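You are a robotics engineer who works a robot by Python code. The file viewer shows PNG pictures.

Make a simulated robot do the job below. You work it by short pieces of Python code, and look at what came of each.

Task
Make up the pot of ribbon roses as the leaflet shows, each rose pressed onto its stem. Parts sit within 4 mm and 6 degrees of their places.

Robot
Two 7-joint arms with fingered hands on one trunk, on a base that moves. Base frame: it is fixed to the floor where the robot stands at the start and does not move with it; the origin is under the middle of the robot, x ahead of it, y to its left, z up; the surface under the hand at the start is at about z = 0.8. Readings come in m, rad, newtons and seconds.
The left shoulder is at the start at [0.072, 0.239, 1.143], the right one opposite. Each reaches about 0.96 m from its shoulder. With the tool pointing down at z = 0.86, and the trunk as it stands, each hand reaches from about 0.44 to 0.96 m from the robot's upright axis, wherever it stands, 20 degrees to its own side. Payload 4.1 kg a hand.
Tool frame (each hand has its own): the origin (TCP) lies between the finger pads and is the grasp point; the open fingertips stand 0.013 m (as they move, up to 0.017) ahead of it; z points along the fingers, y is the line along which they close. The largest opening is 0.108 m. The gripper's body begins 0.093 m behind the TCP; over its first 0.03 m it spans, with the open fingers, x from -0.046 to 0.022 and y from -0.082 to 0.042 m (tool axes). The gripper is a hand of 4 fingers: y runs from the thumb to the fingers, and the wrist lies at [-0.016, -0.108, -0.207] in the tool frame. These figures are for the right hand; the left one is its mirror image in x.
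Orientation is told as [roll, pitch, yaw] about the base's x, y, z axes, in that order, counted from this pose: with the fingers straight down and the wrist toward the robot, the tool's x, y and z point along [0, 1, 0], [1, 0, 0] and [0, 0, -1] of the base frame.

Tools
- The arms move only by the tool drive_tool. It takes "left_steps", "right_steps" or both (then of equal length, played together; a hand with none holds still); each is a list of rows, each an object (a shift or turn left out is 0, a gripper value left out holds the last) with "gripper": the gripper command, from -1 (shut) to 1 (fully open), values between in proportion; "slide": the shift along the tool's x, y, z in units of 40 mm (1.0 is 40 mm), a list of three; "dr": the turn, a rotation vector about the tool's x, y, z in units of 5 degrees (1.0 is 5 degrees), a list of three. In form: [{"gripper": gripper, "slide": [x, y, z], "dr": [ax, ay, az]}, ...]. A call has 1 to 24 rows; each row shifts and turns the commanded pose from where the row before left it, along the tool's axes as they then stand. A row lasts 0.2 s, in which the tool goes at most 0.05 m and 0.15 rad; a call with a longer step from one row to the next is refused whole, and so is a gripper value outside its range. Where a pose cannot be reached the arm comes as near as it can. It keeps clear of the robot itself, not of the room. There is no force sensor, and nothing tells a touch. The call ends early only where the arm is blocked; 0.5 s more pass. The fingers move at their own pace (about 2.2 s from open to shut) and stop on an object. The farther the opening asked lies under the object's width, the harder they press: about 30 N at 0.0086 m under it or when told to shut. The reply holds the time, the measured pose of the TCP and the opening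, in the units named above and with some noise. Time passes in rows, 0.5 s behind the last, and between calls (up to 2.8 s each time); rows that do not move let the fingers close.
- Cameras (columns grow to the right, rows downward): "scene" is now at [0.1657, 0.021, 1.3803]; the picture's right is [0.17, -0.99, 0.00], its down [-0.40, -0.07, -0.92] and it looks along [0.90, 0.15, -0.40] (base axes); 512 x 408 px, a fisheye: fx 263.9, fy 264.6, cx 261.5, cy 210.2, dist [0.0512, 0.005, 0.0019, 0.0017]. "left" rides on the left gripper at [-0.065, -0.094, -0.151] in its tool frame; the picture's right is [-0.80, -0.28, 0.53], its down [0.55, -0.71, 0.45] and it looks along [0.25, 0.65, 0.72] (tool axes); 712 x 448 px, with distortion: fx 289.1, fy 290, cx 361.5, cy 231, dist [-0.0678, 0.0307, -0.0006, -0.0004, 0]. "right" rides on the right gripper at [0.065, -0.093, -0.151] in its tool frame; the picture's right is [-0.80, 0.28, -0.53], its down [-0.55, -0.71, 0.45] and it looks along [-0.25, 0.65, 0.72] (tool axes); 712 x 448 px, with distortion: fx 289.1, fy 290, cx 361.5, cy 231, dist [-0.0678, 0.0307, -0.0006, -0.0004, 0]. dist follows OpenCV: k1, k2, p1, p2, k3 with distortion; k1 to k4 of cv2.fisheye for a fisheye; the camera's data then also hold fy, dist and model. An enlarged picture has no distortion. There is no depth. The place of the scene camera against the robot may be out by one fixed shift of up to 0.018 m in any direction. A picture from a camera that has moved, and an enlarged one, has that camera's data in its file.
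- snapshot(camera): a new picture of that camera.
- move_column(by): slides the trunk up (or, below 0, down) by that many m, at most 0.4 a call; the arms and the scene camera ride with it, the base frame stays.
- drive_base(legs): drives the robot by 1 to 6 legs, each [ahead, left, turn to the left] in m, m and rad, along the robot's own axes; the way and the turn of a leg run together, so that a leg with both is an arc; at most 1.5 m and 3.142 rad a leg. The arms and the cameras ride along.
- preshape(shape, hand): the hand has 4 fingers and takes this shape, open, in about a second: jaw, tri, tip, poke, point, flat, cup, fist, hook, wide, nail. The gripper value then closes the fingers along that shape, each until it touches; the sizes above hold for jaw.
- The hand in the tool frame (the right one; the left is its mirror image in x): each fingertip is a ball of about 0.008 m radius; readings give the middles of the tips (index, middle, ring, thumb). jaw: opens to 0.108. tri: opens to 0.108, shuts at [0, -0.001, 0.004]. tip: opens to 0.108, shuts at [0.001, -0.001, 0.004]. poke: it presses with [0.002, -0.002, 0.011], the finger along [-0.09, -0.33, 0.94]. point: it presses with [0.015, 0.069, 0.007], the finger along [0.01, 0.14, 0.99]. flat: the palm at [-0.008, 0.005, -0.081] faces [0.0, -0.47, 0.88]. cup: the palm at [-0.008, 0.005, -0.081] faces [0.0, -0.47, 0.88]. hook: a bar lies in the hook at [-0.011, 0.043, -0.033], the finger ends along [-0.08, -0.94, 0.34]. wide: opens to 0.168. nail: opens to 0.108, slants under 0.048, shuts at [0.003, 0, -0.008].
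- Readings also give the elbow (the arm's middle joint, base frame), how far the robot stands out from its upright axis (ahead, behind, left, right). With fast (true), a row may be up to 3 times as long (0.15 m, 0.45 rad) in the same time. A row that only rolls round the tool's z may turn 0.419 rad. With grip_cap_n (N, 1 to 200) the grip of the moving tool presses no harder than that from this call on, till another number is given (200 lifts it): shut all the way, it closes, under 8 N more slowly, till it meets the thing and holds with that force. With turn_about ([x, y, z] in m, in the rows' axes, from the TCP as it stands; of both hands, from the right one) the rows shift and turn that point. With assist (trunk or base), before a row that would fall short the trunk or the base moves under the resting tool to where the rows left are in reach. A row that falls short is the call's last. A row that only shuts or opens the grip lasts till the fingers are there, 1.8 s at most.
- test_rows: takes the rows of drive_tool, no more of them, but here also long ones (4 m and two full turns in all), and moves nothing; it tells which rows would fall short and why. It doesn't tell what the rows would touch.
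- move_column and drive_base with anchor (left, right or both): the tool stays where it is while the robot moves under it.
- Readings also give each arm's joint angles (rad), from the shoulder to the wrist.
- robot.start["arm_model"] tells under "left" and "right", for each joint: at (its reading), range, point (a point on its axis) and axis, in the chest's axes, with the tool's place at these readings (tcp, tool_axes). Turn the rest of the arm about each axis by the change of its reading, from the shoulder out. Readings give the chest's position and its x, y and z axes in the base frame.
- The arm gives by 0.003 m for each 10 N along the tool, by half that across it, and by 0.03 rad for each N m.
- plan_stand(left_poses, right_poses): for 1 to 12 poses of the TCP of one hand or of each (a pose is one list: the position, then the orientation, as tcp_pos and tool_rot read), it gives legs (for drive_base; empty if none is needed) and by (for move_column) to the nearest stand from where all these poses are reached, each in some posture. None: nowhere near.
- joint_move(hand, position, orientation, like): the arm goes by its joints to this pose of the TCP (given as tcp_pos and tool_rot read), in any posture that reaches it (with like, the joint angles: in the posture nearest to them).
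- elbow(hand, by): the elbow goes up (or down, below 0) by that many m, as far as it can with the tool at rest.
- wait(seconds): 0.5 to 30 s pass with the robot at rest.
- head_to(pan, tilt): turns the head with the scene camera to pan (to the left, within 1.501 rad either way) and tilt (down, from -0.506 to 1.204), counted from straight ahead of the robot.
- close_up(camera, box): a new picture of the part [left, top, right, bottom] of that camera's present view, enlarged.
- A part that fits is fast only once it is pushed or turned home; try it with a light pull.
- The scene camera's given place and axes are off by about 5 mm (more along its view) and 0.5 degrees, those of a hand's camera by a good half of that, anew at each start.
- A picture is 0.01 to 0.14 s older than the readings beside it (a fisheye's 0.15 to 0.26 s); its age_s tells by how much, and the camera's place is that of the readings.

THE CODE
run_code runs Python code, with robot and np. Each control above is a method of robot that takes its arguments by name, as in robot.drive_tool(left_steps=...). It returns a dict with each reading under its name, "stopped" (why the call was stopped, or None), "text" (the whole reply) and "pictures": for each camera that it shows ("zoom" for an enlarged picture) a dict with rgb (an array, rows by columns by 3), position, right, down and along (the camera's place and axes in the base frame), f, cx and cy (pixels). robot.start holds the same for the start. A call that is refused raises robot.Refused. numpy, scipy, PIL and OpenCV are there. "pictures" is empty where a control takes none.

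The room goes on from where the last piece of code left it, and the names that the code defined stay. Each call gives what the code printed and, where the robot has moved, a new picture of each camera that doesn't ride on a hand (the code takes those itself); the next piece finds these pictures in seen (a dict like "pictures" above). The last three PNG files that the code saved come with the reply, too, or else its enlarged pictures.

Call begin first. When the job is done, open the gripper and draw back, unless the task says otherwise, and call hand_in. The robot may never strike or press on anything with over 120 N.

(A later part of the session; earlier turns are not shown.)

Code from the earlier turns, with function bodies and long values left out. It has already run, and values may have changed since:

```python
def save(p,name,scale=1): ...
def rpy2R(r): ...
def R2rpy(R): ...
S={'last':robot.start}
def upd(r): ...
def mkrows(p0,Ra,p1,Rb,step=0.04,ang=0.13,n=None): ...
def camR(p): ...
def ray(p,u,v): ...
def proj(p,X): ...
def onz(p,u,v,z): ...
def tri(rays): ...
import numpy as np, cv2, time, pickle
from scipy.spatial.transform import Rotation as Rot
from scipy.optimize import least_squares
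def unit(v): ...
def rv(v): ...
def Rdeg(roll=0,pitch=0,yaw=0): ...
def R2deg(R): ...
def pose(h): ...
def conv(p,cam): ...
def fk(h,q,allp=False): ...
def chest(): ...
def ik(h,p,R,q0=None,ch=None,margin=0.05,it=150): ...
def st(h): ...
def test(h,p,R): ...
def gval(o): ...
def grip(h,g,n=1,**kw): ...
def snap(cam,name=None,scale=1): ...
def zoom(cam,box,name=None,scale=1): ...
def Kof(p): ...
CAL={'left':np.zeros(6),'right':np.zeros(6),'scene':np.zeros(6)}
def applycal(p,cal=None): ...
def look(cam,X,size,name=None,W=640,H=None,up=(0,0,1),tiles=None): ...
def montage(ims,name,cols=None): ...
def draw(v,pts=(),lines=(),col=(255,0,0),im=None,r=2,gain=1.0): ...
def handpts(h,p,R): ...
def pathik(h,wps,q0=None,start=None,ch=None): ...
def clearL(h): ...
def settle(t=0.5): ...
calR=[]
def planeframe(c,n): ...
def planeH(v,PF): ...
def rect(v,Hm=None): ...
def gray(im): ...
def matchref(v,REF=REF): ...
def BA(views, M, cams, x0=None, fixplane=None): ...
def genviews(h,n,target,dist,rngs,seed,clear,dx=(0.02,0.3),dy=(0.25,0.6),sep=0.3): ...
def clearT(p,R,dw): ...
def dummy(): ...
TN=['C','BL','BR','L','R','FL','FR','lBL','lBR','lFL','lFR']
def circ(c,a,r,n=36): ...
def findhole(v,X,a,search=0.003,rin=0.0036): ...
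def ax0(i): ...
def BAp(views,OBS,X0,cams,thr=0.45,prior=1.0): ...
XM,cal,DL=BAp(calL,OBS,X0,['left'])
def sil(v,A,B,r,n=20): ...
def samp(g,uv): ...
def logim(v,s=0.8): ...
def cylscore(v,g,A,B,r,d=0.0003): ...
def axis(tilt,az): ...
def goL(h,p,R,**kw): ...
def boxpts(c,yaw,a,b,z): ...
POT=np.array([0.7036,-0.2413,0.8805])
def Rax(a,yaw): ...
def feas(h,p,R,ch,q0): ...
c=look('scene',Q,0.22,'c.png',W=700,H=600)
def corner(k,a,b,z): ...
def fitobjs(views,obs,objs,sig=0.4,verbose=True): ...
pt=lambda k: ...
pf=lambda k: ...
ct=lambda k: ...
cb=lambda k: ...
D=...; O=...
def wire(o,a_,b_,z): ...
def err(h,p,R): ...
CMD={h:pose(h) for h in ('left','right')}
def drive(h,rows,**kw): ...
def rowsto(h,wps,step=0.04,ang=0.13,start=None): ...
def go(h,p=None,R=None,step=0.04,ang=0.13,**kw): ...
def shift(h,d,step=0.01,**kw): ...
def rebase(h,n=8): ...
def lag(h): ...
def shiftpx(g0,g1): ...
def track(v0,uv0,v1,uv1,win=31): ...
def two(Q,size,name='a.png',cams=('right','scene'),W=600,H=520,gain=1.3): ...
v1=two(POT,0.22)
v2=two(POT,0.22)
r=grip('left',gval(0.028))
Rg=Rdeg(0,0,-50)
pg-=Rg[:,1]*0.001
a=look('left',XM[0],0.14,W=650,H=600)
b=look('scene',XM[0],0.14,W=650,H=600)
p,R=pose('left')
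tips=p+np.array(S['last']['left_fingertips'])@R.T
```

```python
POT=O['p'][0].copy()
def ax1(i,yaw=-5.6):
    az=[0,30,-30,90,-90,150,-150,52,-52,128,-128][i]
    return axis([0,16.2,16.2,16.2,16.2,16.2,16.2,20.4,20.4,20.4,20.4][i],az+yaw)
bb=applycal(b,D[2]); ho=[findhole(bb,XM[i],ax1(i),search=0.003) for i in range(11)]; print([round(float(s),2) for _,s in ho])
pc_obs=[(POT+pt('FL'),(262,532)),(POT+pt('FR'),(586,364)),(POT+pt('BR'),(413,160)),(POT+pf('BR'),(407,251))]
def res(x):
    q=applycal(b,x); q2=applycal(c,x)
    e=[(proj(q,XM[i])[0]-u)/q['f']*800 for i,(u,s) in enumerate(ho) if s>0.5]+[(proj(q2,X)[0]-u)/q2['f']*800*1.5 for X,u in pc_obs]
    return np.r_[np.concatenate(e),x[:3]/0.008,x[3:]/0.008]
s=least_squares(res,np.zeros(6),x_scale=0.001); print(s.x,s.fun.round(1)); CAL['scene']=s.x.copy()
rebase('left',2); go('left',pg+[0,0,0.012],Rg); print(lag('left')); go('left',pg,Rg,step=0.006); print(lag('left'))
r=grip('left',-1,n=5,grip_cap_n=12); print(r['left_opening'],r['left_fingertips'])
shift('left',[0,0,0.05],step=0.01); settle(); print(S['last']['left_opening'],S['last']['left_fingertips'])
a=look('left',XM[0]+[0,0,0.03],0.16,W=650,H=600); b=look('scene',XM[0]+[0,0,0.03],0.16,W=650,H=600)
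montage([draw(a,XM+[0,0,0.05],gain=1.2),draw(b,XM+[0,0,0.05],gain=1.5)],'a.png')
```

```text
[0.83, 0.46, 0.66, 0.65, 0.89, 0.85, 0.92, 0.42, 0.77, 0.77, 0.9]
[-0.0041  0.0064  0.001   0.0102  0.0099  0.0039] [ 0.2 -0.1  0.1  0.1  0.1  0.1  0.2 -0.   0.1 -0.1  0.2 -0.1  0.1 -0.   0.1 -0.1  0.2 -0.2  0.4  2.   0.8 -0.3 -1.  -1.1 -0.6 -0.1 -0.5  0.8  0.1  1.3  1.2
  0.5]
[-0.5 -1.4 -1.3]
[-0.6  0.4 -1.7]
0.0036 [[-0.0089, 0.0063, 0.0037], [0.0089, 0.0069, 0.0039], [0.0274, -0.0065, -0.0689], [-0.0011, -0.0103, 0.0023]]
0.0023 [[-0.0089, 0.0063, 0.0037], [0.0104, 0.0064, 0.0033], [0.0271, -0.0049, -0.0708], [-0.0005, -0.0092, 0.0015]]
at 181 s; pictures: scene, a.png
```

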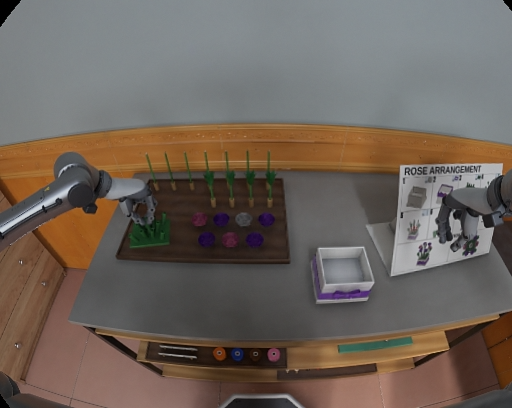

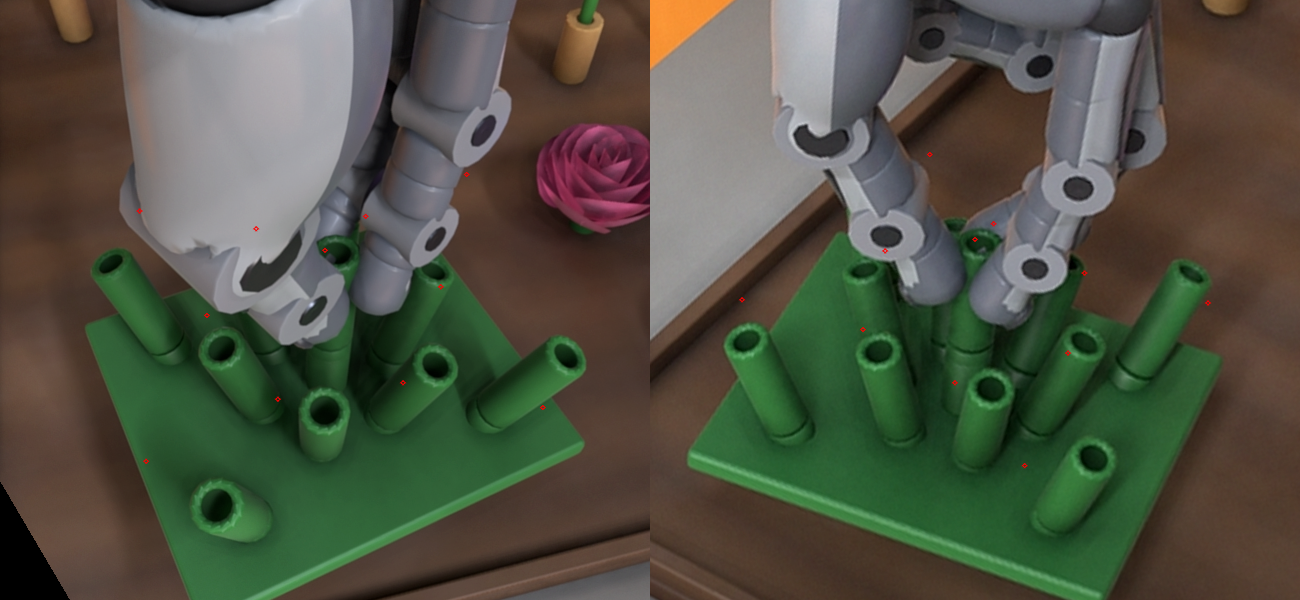

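```python
AZ=[0,30,-30,90,-90,150,-150]
IM=np.array([[0,0,0.0589]]+[[0.0291*np.cos(np.radians(a)),0.0291*np.sin(np.radians(a)),0.0386] for a in AZ[1:]]+[[sx*0.0359,sy*0.0447,0.0385] for sx,sy in [(1,1),(1,-1),(-1,1),(-1,-1)]])
IA=np.array([[0,0,1.]]+[axis(16.2,a) for a in AZ[1:]]+[axis(20.4,np.degrees(np.arctan2(m[1],m[0]))) for m in IM[7:]])
Rz=lambda d:Rot.from_euler('z',d,degrees=True).as_matrix()
print(((XM-XM[0]+[0,0,0.0589])@Rz(-5.6)-IM).round(4).T)
ix={n:i for i,n in enumerate(TN)}
obs=[(0,'i',IM[ix[k]],u) for k,u in {'lFL':(216,505),'FL':(324,408),'FR':(435,365),'lFR':(565,353),'L':(222,348),'lBL':(110,263),'C':(339,252)}.items()]
obs+=[(1,'i',IM[ix[k]],(u[0]-650,u[1])) for k,u in {'lFL':(747,341),'FL':(878,351),'FR':(989,387),'lFR':(1094,458),'R':(1083,342),'lBR':(1190,272),'L':(863,270)}.items()]
O2,V,D2=fitobjs([a,b],obs,{'i':(XM[0]+[0,0,0.05-0.0589],Rz(15),[.02]*3+[.3]*3)})
eul=lambda R:Rot.from_matrix(R).as_euler('xyz',degrees=True).round(2)
print(O2['i'][0],eul(O2['i'][1]))
p,R=pose('left'); Li=R.T@(O2['i'][0]-p); Ri=R.T@O2['i'][1]; print(Li,R.T@(O2['i'][0]+O2['i'][1]@[0,0,0.051]-p))
Rt=Ri.T; ptg=np.r_[POT[:2],POT[2]+0.012]-Rt@Li; print(ptg,R2deg(Rt))
drive('left',rowsto('left',[([0.80,0.24,0.98],CMD['left'][1]),(np.r_[ptg[:2],0.99],Rt)],step=0.025))
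rebase('left',1); go('left',ptg,Rt,step=0.01); settle(); print(lag('left'),S['last']['left_fingertips'])
Q=POT+[0,0,0.02]
a=look('left',Q,0.2,W=800,H=720); b=look('right',Q,0.2,W=800,H=720); c=look('scene',Q,0.2,W=700,H=600)
p,R=pose('left'); Oi=(p+R@Li,R@Ri)
montage([draw(v,Oi[0]+IM@Oi[1].T,[wire(Oi,0.091,0.109,0.0055),wire((POT,np.eye(3)),0.096,0.113,0)],gain=1.3) for v in (a,b)],'a.png')
```

```text
[[ 0.     -0.0001 -0.0001 -0.0001 -0.0001 -0.0001 -0.     -0.0001  0.0001 -0.0002 -0.0001]
 [ 0.     -0.     -0.     -0.     -0.0001 -0.      0.      0.      0.     -0.0001  0.0001]
 [ 0.      0.0001  0.      0.      0.0001  0.     -0.     -0.0001  0.     -0.      0.    ]]
res mm [ 0.2 -0.1  0.1  0.3  0.  -0.3  0.1  0.3 -0.1 -0.1  0.  -0.2 -0.5  0.1 -0.3 -0.1  0.1  0.   0.4  0.3 -0.1 -0.2  0.  -0.1 -0.1  0.1  0.1  0. ]
[[ 0.      0.     -0.      0.     -0.      0.0001]
 [ 0.0006 -0.0006  0.0002 -0.0009  0.0004 -0.0017]]
[0.8183 0.268  0.8589] [ 4.09  2.05 12.61]
[ 0.0004 -0.0025  0.0541] [0.0002 0.0017 0.0033]
[ 0.7023 -0.2386  0.9489] [ -0.1482  -4.6869 -62.209 ]
[ 1.7 -1.2  1.3] [[-0.0107, 0.005, 0.0048], [0.0102, 0.0048, 0.0041], [0.0271, -0.0049, -0.0708], [-0.0005, -0.0092, 0.0015]]
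at 188 s; pictures: scene, a.png
```

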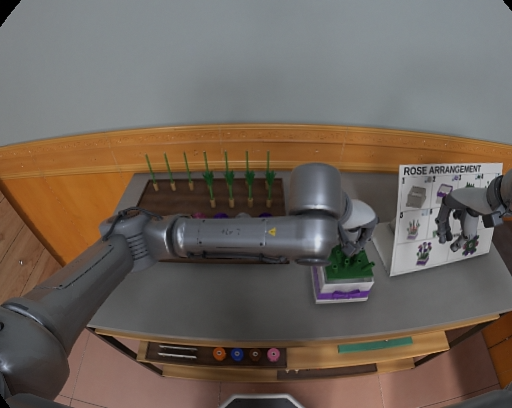

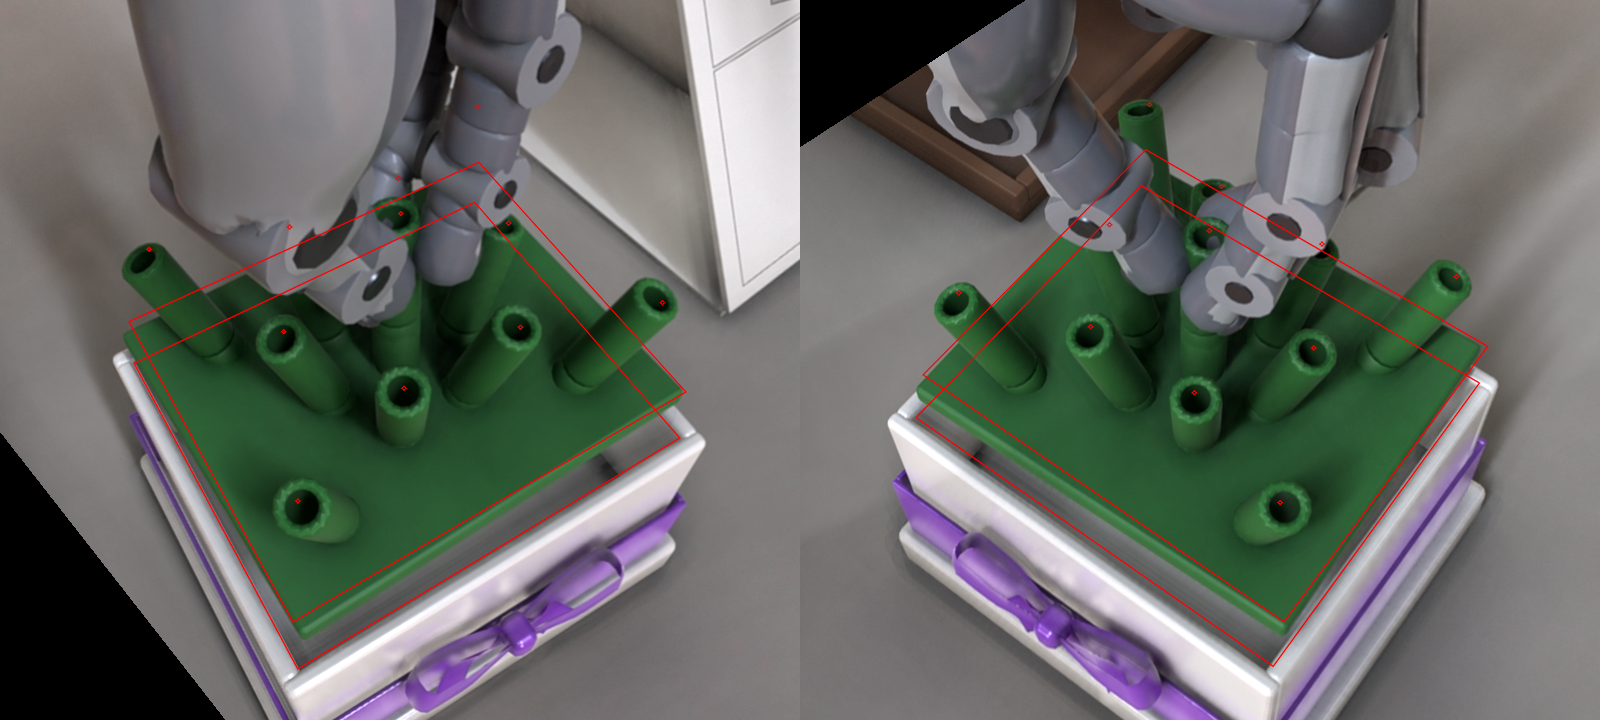

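```python
def holeobs(views,Oi,search=0.003,thr=0.6,idx=range(11)):
    out=[]
    for j,v in enumerate(views):
        for i in idx:
            u,s=findhole(v,Oi[0]+Oi[1]@IM[i],Oi[1]@IA[i],search)
            if s>thr: out.append((j,'i',IM[i],u))
    return out
obs=holeobs([a,b],Oi,idx=[3,4,5,6,7,9,10]); print(len(obs))
obs+=[(0,'p',pt(k),u) for k,u in {'FL':(293,688),'FR':(698,441),'BL':(119,358)}.items()]+[(1,'p',pt(k),u) for k,u in {'FL':(95,423),'FR':(476,686),'BR':(692,386)}.items()]
O2,V,D2=fitobjs([a,b],obs,{'i':(Oi[0],Oi[1],[.02]*3+[.3]*3),'p':(POT,np.eye(3),[.0005]*3+[1e-4,1e-4,.003])})
for k in O2: print(k,O2[k][0],eul(O2[k][1]))
def relmove(h,cur,tgt,**kw):
    """move hand so that the held frame cur=(p,R) goes to tgt"""
    p,R=CMD[h]; dR=tgt[1]@cur[1].T; return go(h,tgt[0]+dR@(p-cur[0]),dR@R,**kw)
relmove('left',O2['i'],(O2['p'][0]+[0,0,0.005],O2['p'][1]),step=0.004)
shift('left',[0,0,-0.013],step=0.003); print(lag('left'),S['last']['left_fingertips'])
two(POT,0.2);
```

```text
11
res mm [ 0.2 -0.1  0.1 -0.  -0.   0.1  0.3 -0.   0.1 -0.1 -0.2  0.2 -0.3 -0.1 -0.   0.  -0.1 -0.1  0.   0.1  0.  -0.3 -0.2  0.1 -0.1 -0.2 -0.2  0.1  0.4  0.2 -0.5
  0.8  0.4 -0.4]
[[ 0.0002  0.0001  0.0003 -0.0006  0.0002  0.0004]
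 [ 0.0002 -0.0007 -0.0005  0.0007  0.0025 -0.0003]]
i [ 0.7048 -0.2398  0.894 ] [0.93 0.87 2.  ]
p [ 0.7034 -0.2402  0.8829] [0. 0. 0.]
[ 1.4  0.2 -0. ] [[-0.0108, 0.0049, 0.003], [0.0102, 0.0048, 0.0041], [0.0271, -0.0049, -0.0708], [-0.0005, -0.0092, 0.0015]]
at 190 s; pictures: scene, a.png
```

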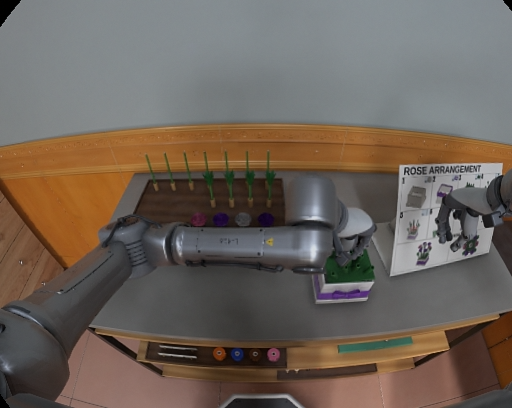

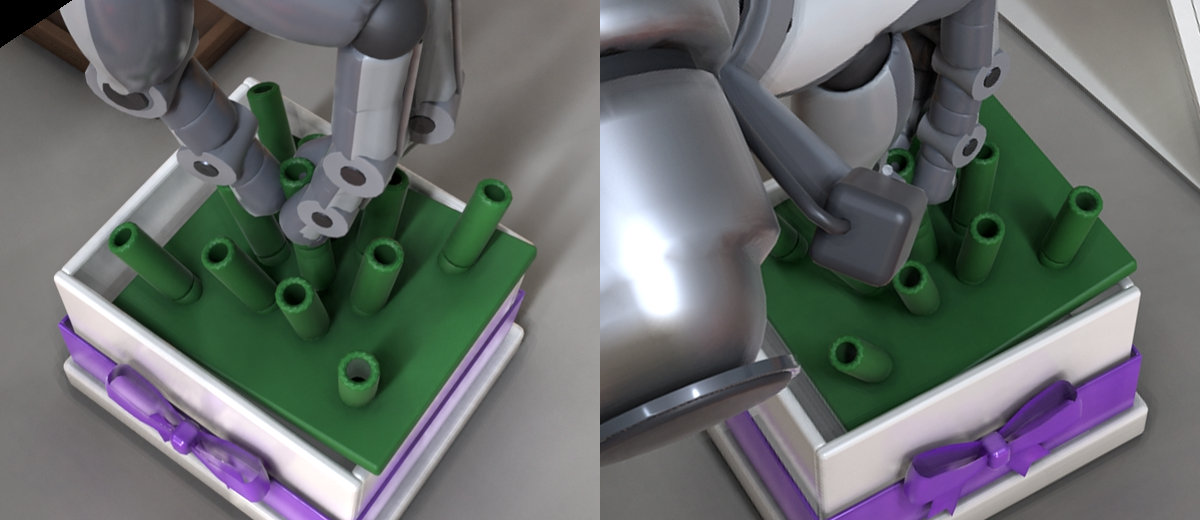

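```python
a=look('left',Q,0.2,W=800,H=720); b=look('right',Q,0.2,W=800,H=720)
montage([draw(v,[],[wire((POT,np.eye(3)),0.096,0.113,0),wire((POT,np.eye(3)),0.104,0.121,-0.001)],gain=1.3) for v in (a,b)],'a.png')
```

```text
at 190 s; pictures: a.png
```

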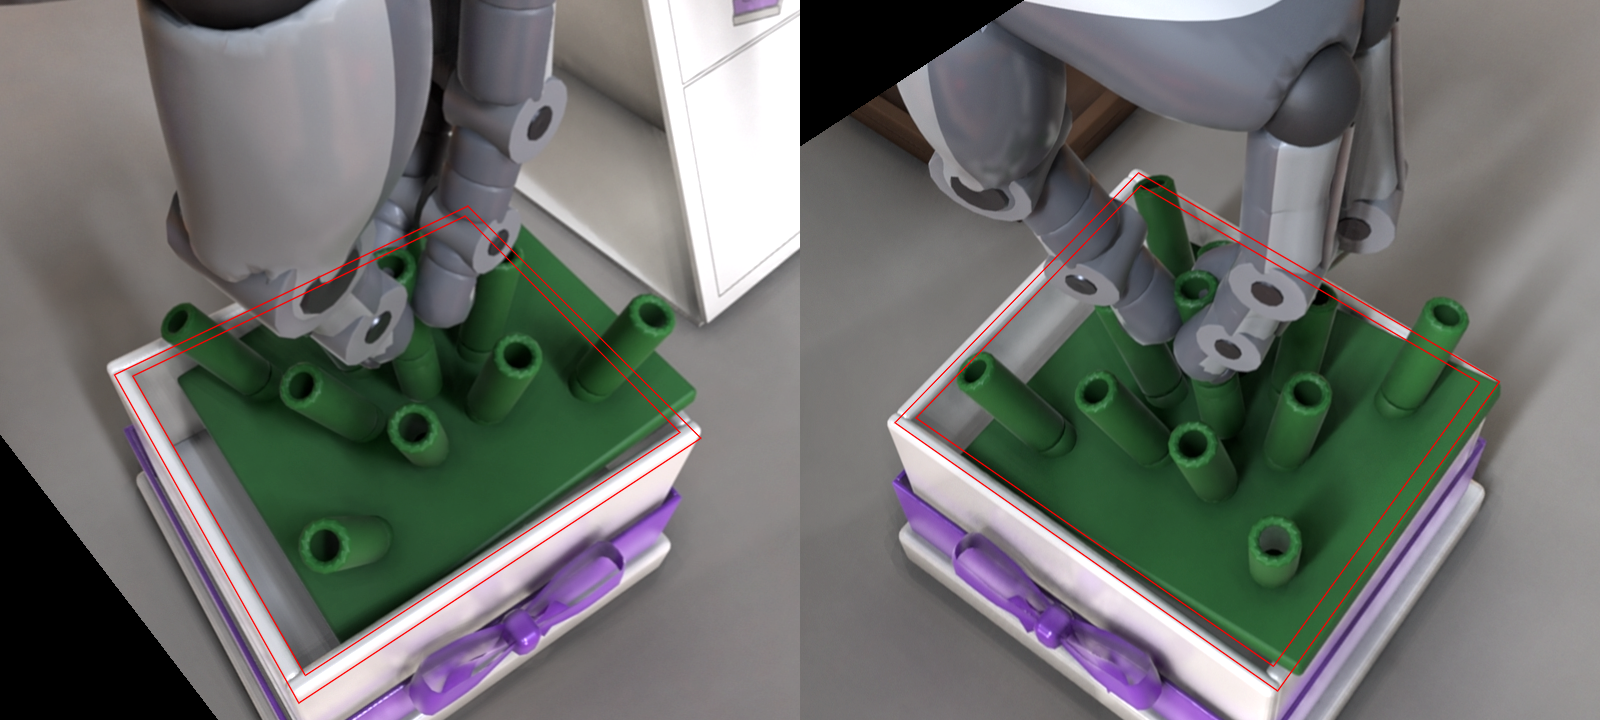

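```python
obs=[(0,'i',IM[ix[k]],u) for k,u in {'lFL':(326,545),'FL':(414,429),'FR':(518,355),'lFR':(652,316),'L':(300,385),'lBL':(178,322)}.items()]
obs+=[(1,'i',IM[ix[k]],(u[0]-800,u[1])) for k,u in {'lFL':(976,373),'FL':(1096,390),'FR':(1191,444),'lFR':(1274,540),'R':(1307,392),'lBR':(1447,316),'C':(1196,289)}.items()]
obs+=[(0,'p',pt(k),u) for k,u in {'FL':(297,691),'FR':(694,430),'BL':(113,369)}.items()]+[(1,'p',pt(k),u) for k,u in {'FL':(95,423),'FR':(476,686),'BL':(338,176)}.items()]
O2,V,D2=fitobjs([a,b],obs,{'i':(Oi[0],Oi[1],[.02]*3+[.3]*3),'p':(POT,np.eye(3),[.0005]*3+[1e-4,1e-4,.003])})
for k in O2: print(k,O2[k][0],eul(O2[k][1]))
print((wire(O2['i'],0.091,0.109,0)[:4]-O2['p'][0])*1000); print('pivot',(O2['i'][0]+O2['i'][1]@[0,0,0.051]-O2['p'][0])*1000)
dummy()
```

```text
res mm [-0.2  0.1  0.  -0.2  0.1  0.5  0.1  0.2  0.5  0.2  0.2 -0.1 -0.1 -0.6  0.1  0.2  0.5 -0.2  0.2 -0.2  0.1  0.1 -0.3 -0.3 -0.2 -0.1 -0.3 -0.1 -0.1 -0.2 -0.1
 -0.2  0.3  0.2 -0.3  0.8 -0.3  0.1]
[[ 0.0012  0.      0.0001  0.0004  0.0014  0.0012]
 [ 0.0006 -0.0009  0.0003  0.0011  0.0005 -0.0007]]
i [ 0.7037 -0.2495  0.8769] [-9.96  0.04  0.18]
p [ 0.7036 -0.2401  0.883 ] [-0.    0.    0.06]
[[-45.6096  44.1639 -15.4743]
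 [-45.2621 -63.1911   3.3875]
 [ 45.7374 -62.909    3.3173]
 [ 45.39    44.4461 -15.5445]]
pivot [ 0.0753 -0.5472 44.1521]
at 190 s; pictures: z.png
```

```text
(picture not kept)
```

```python
shift('left',[0,0.0095,0.0],step=0.002); print(lag('left'),S['last']['left_fingertips'])
a=look('left',Q,0.2,W=800,H=720); b=look('right',Q,0.2,W=800,H=720)
Oi=(O2['i'][0]+[0,0.0095,0],O2['i'][1])
montage([draw(v,Oi[0]+IM@Oi[1].T,gain=1.3) for v in (a,b)],'a.png')
```

```text
[1.6 0.2 0.7] [[-0.0086, 0.0056, 0.0035], [0.0088, 0.0055, 0.0037], [0.0271, -0.0049, -0.0708], [-0.0005, -0.0092, 0.0015]]
at 192 s; pictures: scene, a.png
```

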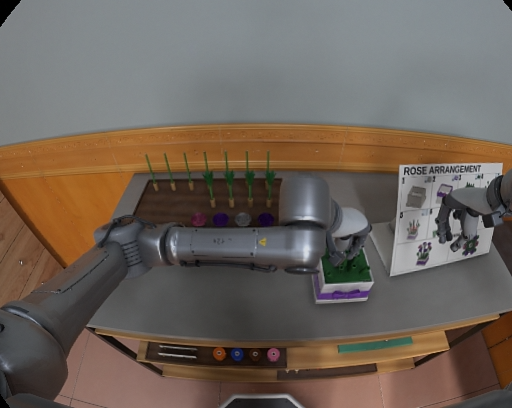

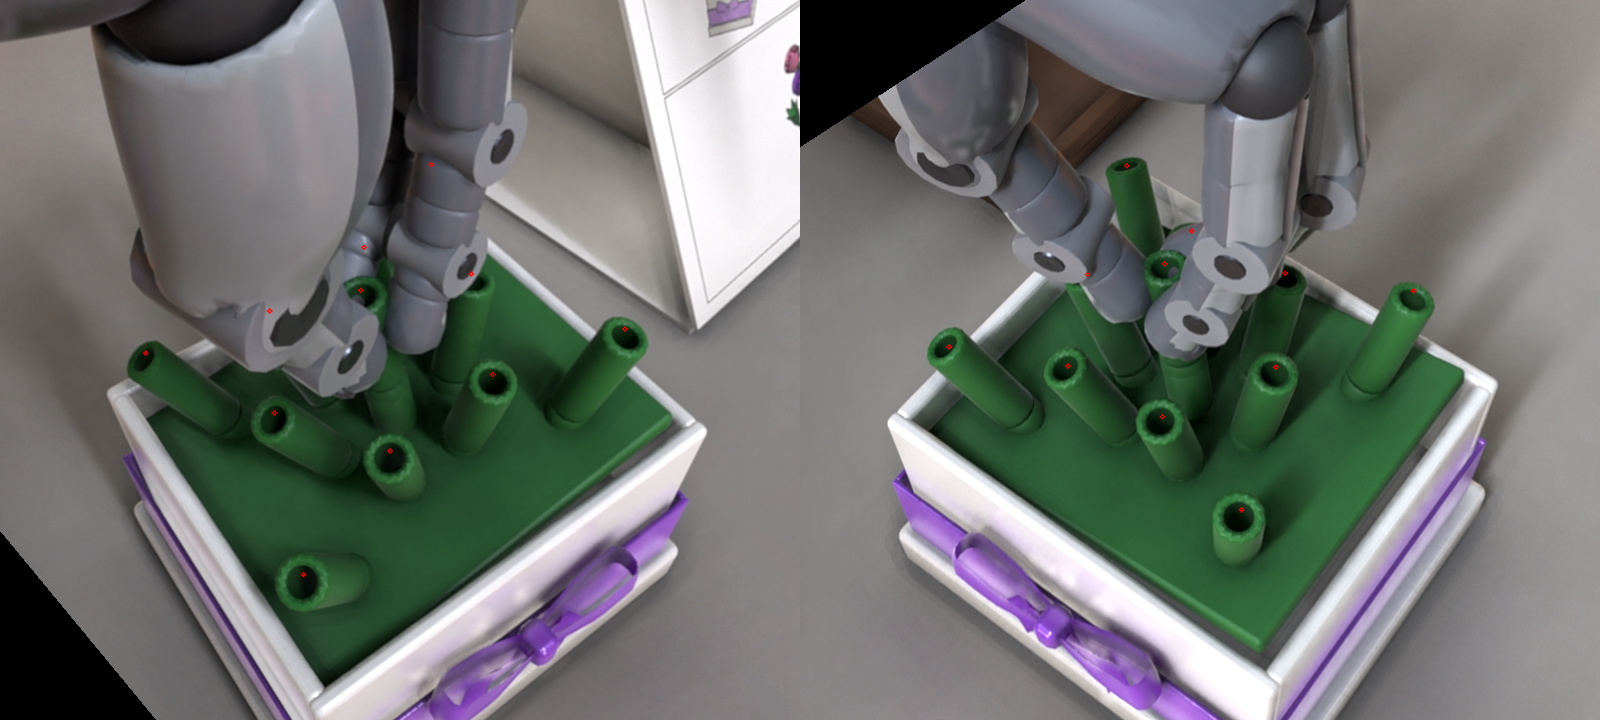

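```python
def fitins(views,Oi,idx=[3,4,5,6,7,8,9,10],search=0.003,verbose=False):
    for s in (search,0.0015):
        obs=holeobs(views,Oi,s,idx=idx)
        O2,V,D2=fitobjs(views,obs,{'i':(Oi[0],Oi[1],[.02]*3+[.3]*3)},verbose=verbose); Oi=O2['i']
    print(len(obs),'insert',(Oi[0]-POT)*1000,eul(Oi[1])); return Oi
Oi=fitins([a,b],Oi)
tg=(POT+[0,0,-0.014],np.eye(3))
relmove('left',Oi,tg,step=0.002,ang=0.03); print(lag('left'))
a=look('left',POT,0.2,W=700,H=620); b=look('right',POT,0.2,W=700,H=620)
Oi=fitins([a,b],tg)
montage([draw(v,Oi[0]+IM@Oi[1].T,gain=1.3) for v in (a,b)],'a.png')
```

```text
13 insert [-1.8087  2.1158 -6.0039] [-8.25  0.23  0.1 ]
[ 1.4  1.1 -0. ]
11 insert [ -0.5856   2.1968 -14.3201] [ 1.97  1.87 -0.02]
at 194 s; pictures: scene, a.png
```

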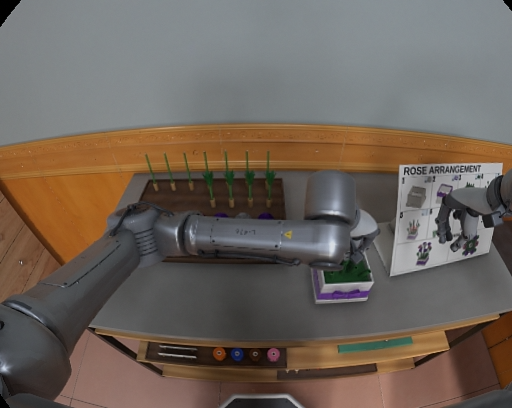

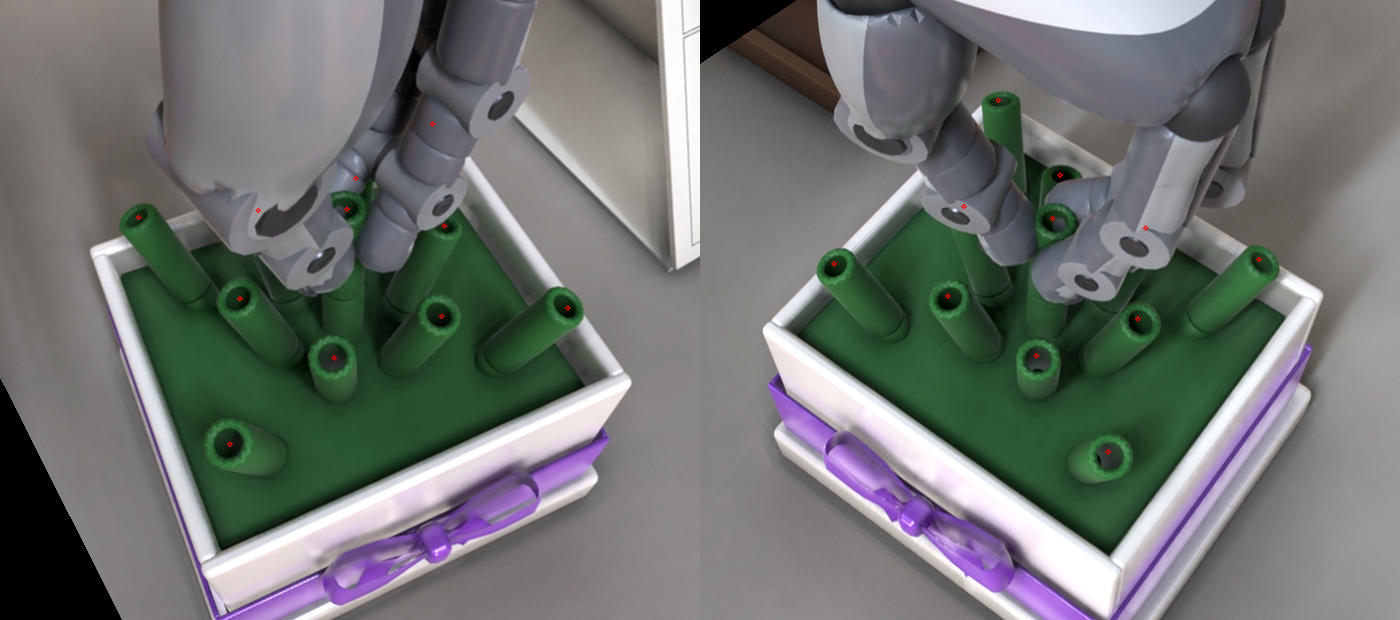

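```python
shift('left',[-0.0005,-0.0003,-0.029],step=0.003); print(lag('left'))
a=look('left',POT,0.2,W=700,H=620); b=look('right',POT,0.2,W=700,H=620)
Oi=fitins([a,b],(POT+[0,0,-0.043],np.eye(3)))
shift('left',[0,0,-0.0035],step=0.001); print(lag('left'),S['last']['left_fingertips'])
grip('left',gval(0.024),n=2); shift('left',[0,0,0.06],step=0.015); settle()
a=look('left',POT,0.2,W=700,H=620); b=look('right',POT,0.2,W=700,H=620)
Oi=fitins([a,b],(POT+[0,0,-0.045],np.eye(3)),idx=range(11),verbose=True)
montage([draw(v,Oi[0]+IM@Oi[1].T,[wire((POT,np.eye(3)),0.104,0.121,-0.001)],gain=1.3) for v in (a,b)],'a.png')
```

```text
[0.2 0.3 1.7]
10 insert [ -0.1414   0.0548 -41.695 ] [0.32 0.18 0.15]
[0.1 0.1 4.1] [[-0.01, 0.0047, 0.0042], [0.0088, 0.0048, 0.0048], [0.0271, -0.0049, -0.0708], [-0.0005, -0.0092, 0.0015]]
res mm [ 0.2 -0.  -0.1 -0.1  0.   0.   0.   0.2  0.   0.  -0.2 -0.1  0.1  0.2 -0.1 -0.  -0.1  0.1 -0.1  0.   0.   0.1  0.  -0.2  0.   0.   0.2 -0.  -0.1 -0.  -0.
  0.1  0.  -0.1]
[[ 0.0002 -0.0001 -0.0001  0.0003  0.0007  0.0004]
 [ 0.0002 -0.0007  0.0005  0.0013  0.0009 -0.0005]]
res mm [ 0.2 -0.1 -0.1 -0.2 -0.   0.   0.   0.2  0.   0.1 -0.1 -0.1  0.1  0.2 -0.1 -0.  -0.   0.1 -0.1  0.   0.   0.1  0.  -0.2  0.  -0.   0.2 -0.  -0.1 -0.  -0.
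  0.1  0.  -0.1]
[[ 0.0002 -0.0001 -0.0001  0.0003  0.0007  0.0004]
 [ 0.0002 -0.0007  0.0005  0.0013  0.0009 -0.0004]]
17 insert [  0.1225  -0.1335 -42.4063] [ 0.35 -0.12  0.01]
at 201 s; pictures: scene, a.png
```

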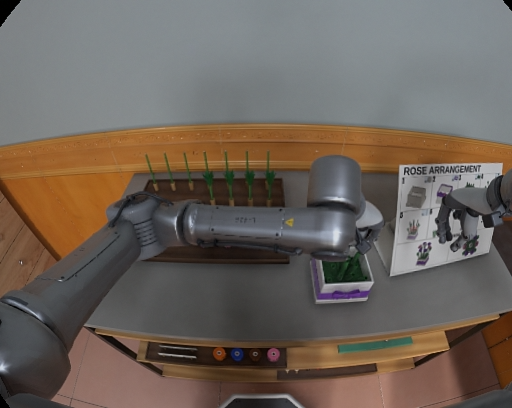

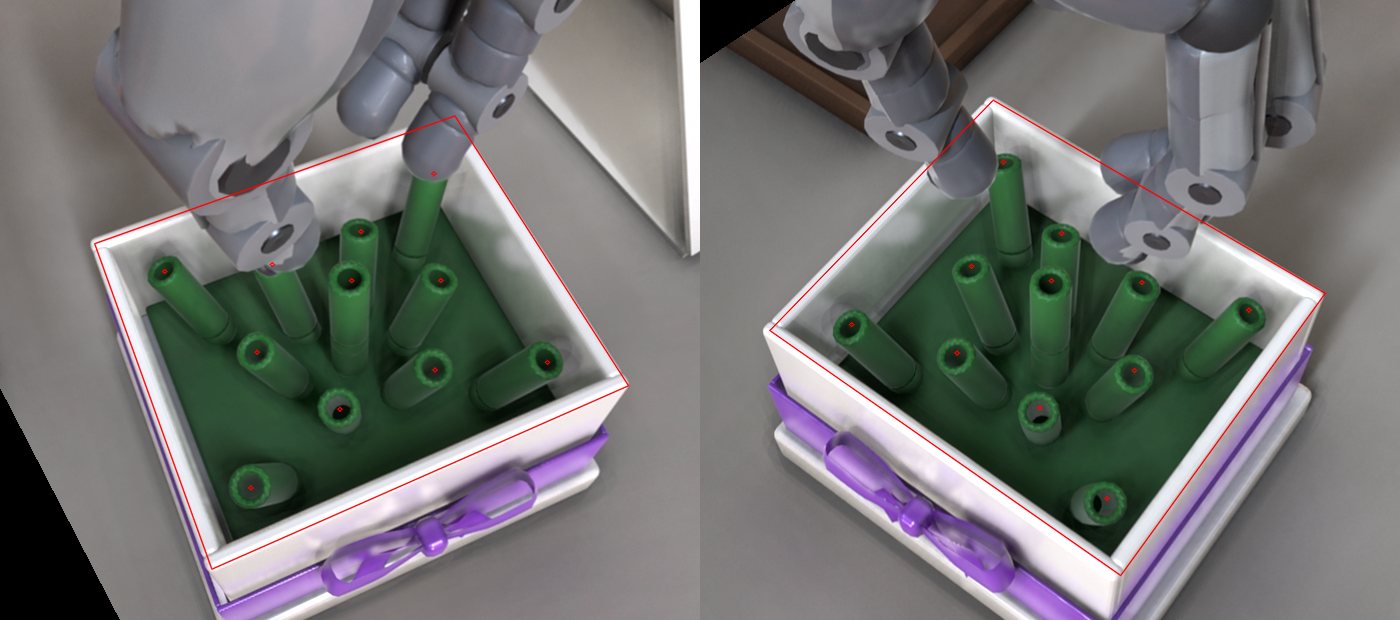

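```python
INS=Oi
go('left',[0.72,-0.16,1.05],Rdeg(0,0,-70))
r=grip('left',gval(0.008)); print(r['left_opening'],r['left_fingertips'])
goL('left',[0.80,-0.04,1.30],Rdeg(0,0,-90)); st('left')
def gridview(h,plane):
    p,R=pose(h); v=look('scene',p+R@[0,-0.02 if plane=='yz' else 0,-0.06],0.22,W=660,H=660); im=np.clip(v['rgb']*1.3,0,255).astype(np.uint8)
    L=[]
    for t in np.arange(-0.10,0.081,0.02):
        L.append(p+np.array([[0,t,0.02],[0,t,-0.16]] if plane=='yz' else [[t,0,0.02],[t,0,-0.16]])@R.T)
    for t in np.arange(-0.16,0.021,0.02):
        L.append(p+np.array([[0,-0.1,t],[0,0.08,t]] if plane=='yz' else [[-0.1,0,t],[0.08,0,t]])@R.T)
    im=draw(v,[],L,im=im,col=(255,255,0)); return draw(v,np.r_[[p],p+np.array(S['last'][h+'_fingertips'])@R.T],im=im,r=3)
i1=gridview('left','yz')
goL('left',[0.80,-0.04,1.30],Rdeg(0,0,-5)); st('left')
i2=gridview('left','xz')
montage([i1,i2],'a.png')
```

```text
0.0097 [[-0.0082, 0.0077, 0.003], [0.01, 0.0077, 0.0027], [0.0271, -0.007, -0.0621], [-0.0015, -0.0045, 0.0001]]
left p [ 0.8014 -0.0446  1.3015] rpy [ -0.06   0.06 -90.01] open 0.0081 q [1.559, 0.635, -0.524, 1.655, 1.847, -1.672, -0.103] t 206.4
left p [ 0.7997 -0.0416  1.3017] rpy [ 0.11  0.   -5.21] open 0.0081 q [1.861, 0.789, -1.025, 1.979, 1.436, -1.733, 1.482] t 209.8
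at 210 s; pictures: scene, a.png
```

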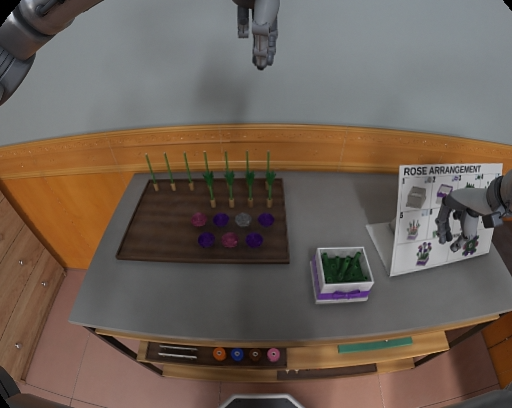

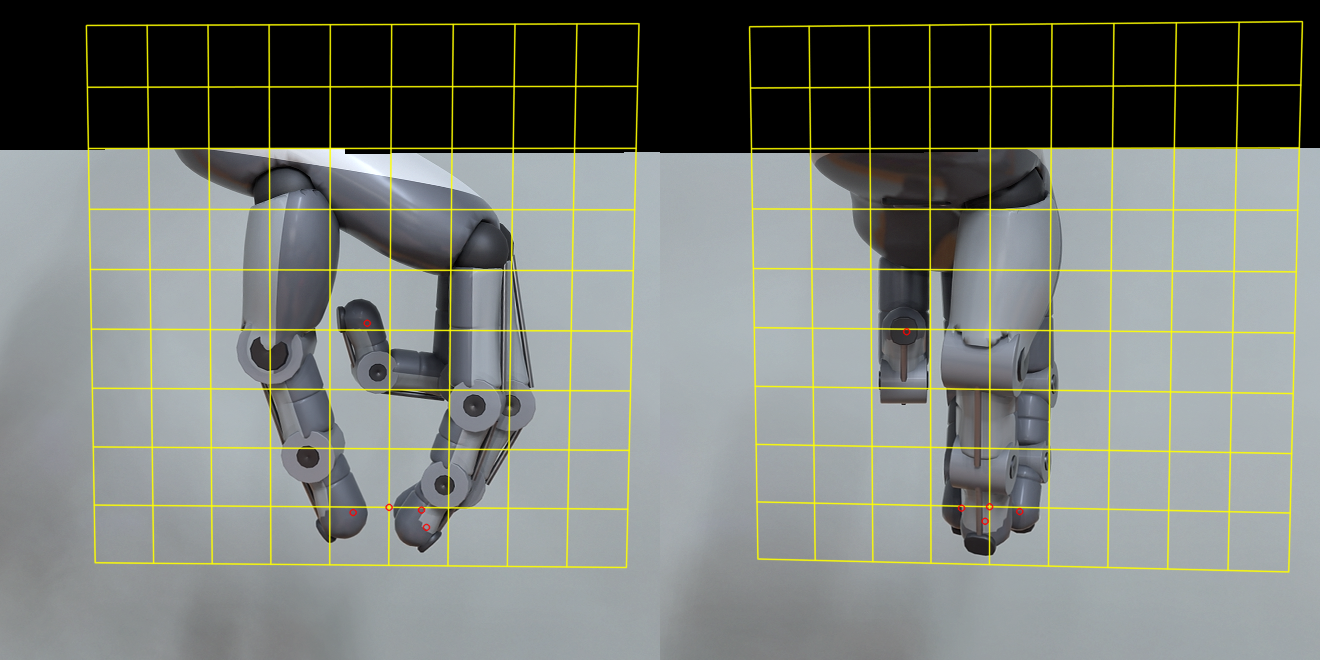

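```python
goL('left',[0.82,0.22,1.0],Rdeg(10,-10,-15)); st('left')
s1=look('left',[1.0,0.03,0.89],0.30,'a.png',W=1100,H=900)
goL('left',[0.83,0.02,0.99],Rdeg(15,-10,30)); st('left')
s2=look('left',[1.0,0.03,0.89],0.30,'b.png',W=1100,H=900)
```

```text
left p [0.8198 0.2173 1.0031] rpy [ 10.2   -9.91 -14.84] open 0.0081 q [1.028, 1.344, -1.258, 2.375, 0.497, -1.155, 1.246] t 212.8
left p [0.8293 0.0203 0.9923] rpy [ 15.13 -10.14  30.19] open 0.0081 q [1.538, 0.532, -1.56, 1.993, 1.012, -2.018, 2.183] t 215.2
at 215 s; pictures: scene, a.png, b.png
```

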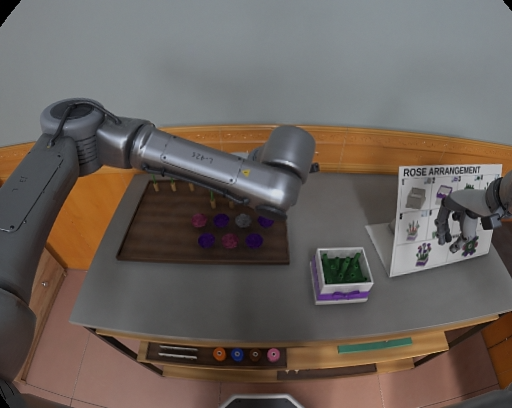

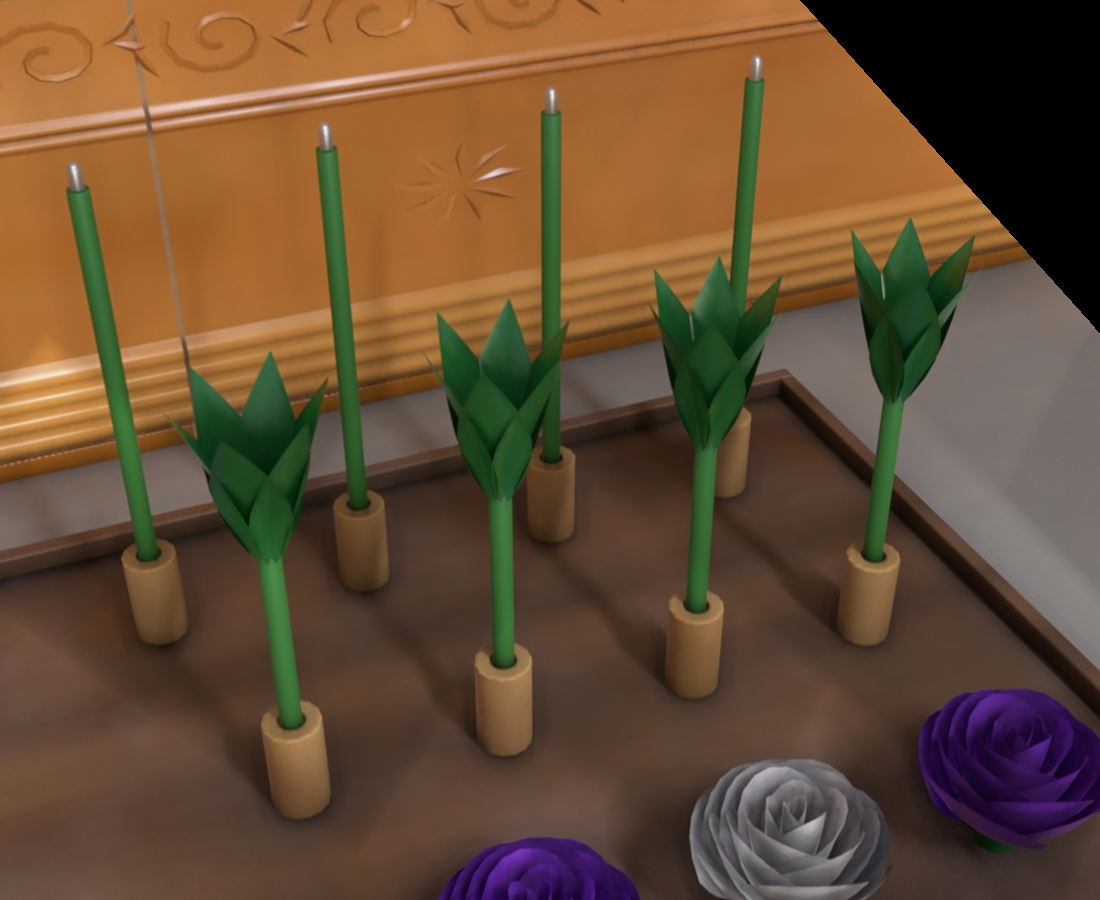

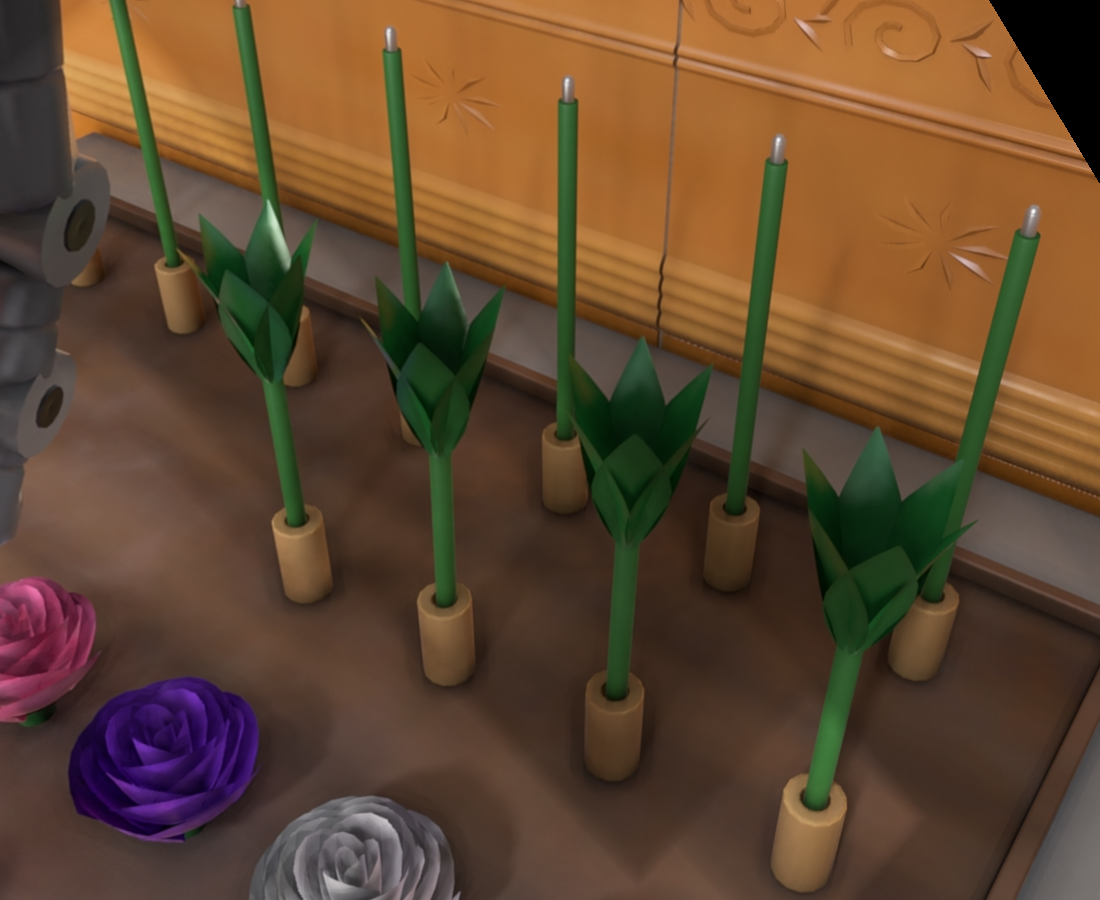

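```python
T=lambda a,b:tri([ray(s1,*a),ray(s2,*b)])
for nm,a_,b_ in [('L1 hole',(292,718),(296,519)),('L1 neck',(271,558),(273,378)),('L2 hole',(504,659),(445,598)),('L2 neck',(501,496),(440,453)),('L3 hole',(696,605),(616,689)),('L3 neck',(706,446),(627,541)),('L4 hole',(873,554),(815,798)),('L4 neck',(892,399),(848,650)),
 ('S4 pin',(73,163),(390,29)),('S4 sh',(78,190),(392,51)),('S5 pin',(324,125),(568,77)),('S5 sh',(327,150),(568,101)),('S5 hole',(359,503),(565,434)),('S6 pin',(551,89),(780,135)),('S6 sh',(551,112),(776,163)),('S6 hole',(551,457),(735,507)),('S7 pin',(757,56),(1034,206)),('S7 sh',(755,80),(1026,235))]:
    X,e=T(a_,b_); print(nm,X,round(e[0],4))
print('leaf tip',T((910,217),(964,459)),T((852,230),(877,428)))
d=np.linalg.norm(np.array([0.978,-0.0076,0.87])-s2['position']); print('mm/px',d/s2['f']*1000)
print(s2['rgb'][610,600:645].tolist())
v=calR[6]; im=rect(v); 
montage([cv2.resize(rect(calR[5])[600:820,700:950],None,fx=3,fy=3,interpolation=cv2.INTER_CUBIC),cv2.resize(rect(calR[5])[170:390,850:1100],None,fx=3,fy=3,interpolation=cv2.INTER_CUBIC)],'a.png')
```

```text
L1 hole [0.9781 0.1124 0.839 ] 0.0011
L1 neck [0.9782 0.1124 0.8934] 0.0007
L2 hole [0.9785 0.0524 0.8383] 0.0009
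L2 neck [0.98   0.0516 0.8931] 0.0009
L3 hole [ 0.9789 -0.0076  0.8377] 0.0007
L3 neck [ 0.9801 -0.0078  0.8927] 0.0008
L4 hole [ 0.9786 -0.0678  0.8377] 0.001
L4 neck [ 0.9801 -0.0674  0.8921] 0.0015
S4 pin [1.0635 0.1342 0.9651] 0.0009
S4 sh [1.0636 0.1343 0.9579] 0.0006
S5 pin [1.0636 0.0686 0.9651] 0.0004
S5 sh [1.0635 0.0684 0.958 ] 0.0004
S5 hole [1.0635 0.0681 0.8381] 0.0009
S6 pin [1.0639 0.0024 0.9652] 0.0003
S6 sh [1.0636 0.0024 0.958 ] 0.0007
S6 hole [1.064  0.0021 0.8377] 0.0006
S7 pin [ 1.0636 -0.0637  0.9654] 0.0003
S7 sh [ 1.0635 -0.0637  0.9579] 0.0004
leaf tip (array([ 0.9981, -0.0773,  0.9396]), [0.0005075458149730419, 0.0005075458149729504]) (array([ 0.9974, -0.0582,  0.9397]), [0.0005366433977636583, 0.0005366433977636511])
mm/px 0.26061899293807983
[[56, 39, 30], [56, 39, 30], [57, 40, 30], [56, 39, 29], [56, 39, 29], [56, 39, 30], [56, 39, 30], [56, 39, 30], [54, 39, 29], [51, 42, 28], [53, 54, 34], [54, 69, 42], [48, 74, 40], [43, 75, 37], [41, 75, 37], [42, 77, 38], [43, 78, 39], [43, 78, 39], [43, 78, 40], [43, 78, 40], [43, 77, 40], [43, 77, 39], [43, 77, 40], [42, 77, 39], [42, 76, 38], [41, 75, 37], [40, 74, 36], [40, 73, 35], [40, 72, 34], [40, 72, 34], [39, 70, 32], [41, 69, 33], [44, 69, 35], [51, 65, 37], [52, 54, 33], [50, 41, 26], [52, 37, 26], [54, 37, 27], [54, 37, 27], [54, 36, 27], [54, 36, 27], [54, 36, 27], [54, 36, 27], [54, 36, 27], [54, 37, 27]]
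at 215 s; pictures: a.png
```

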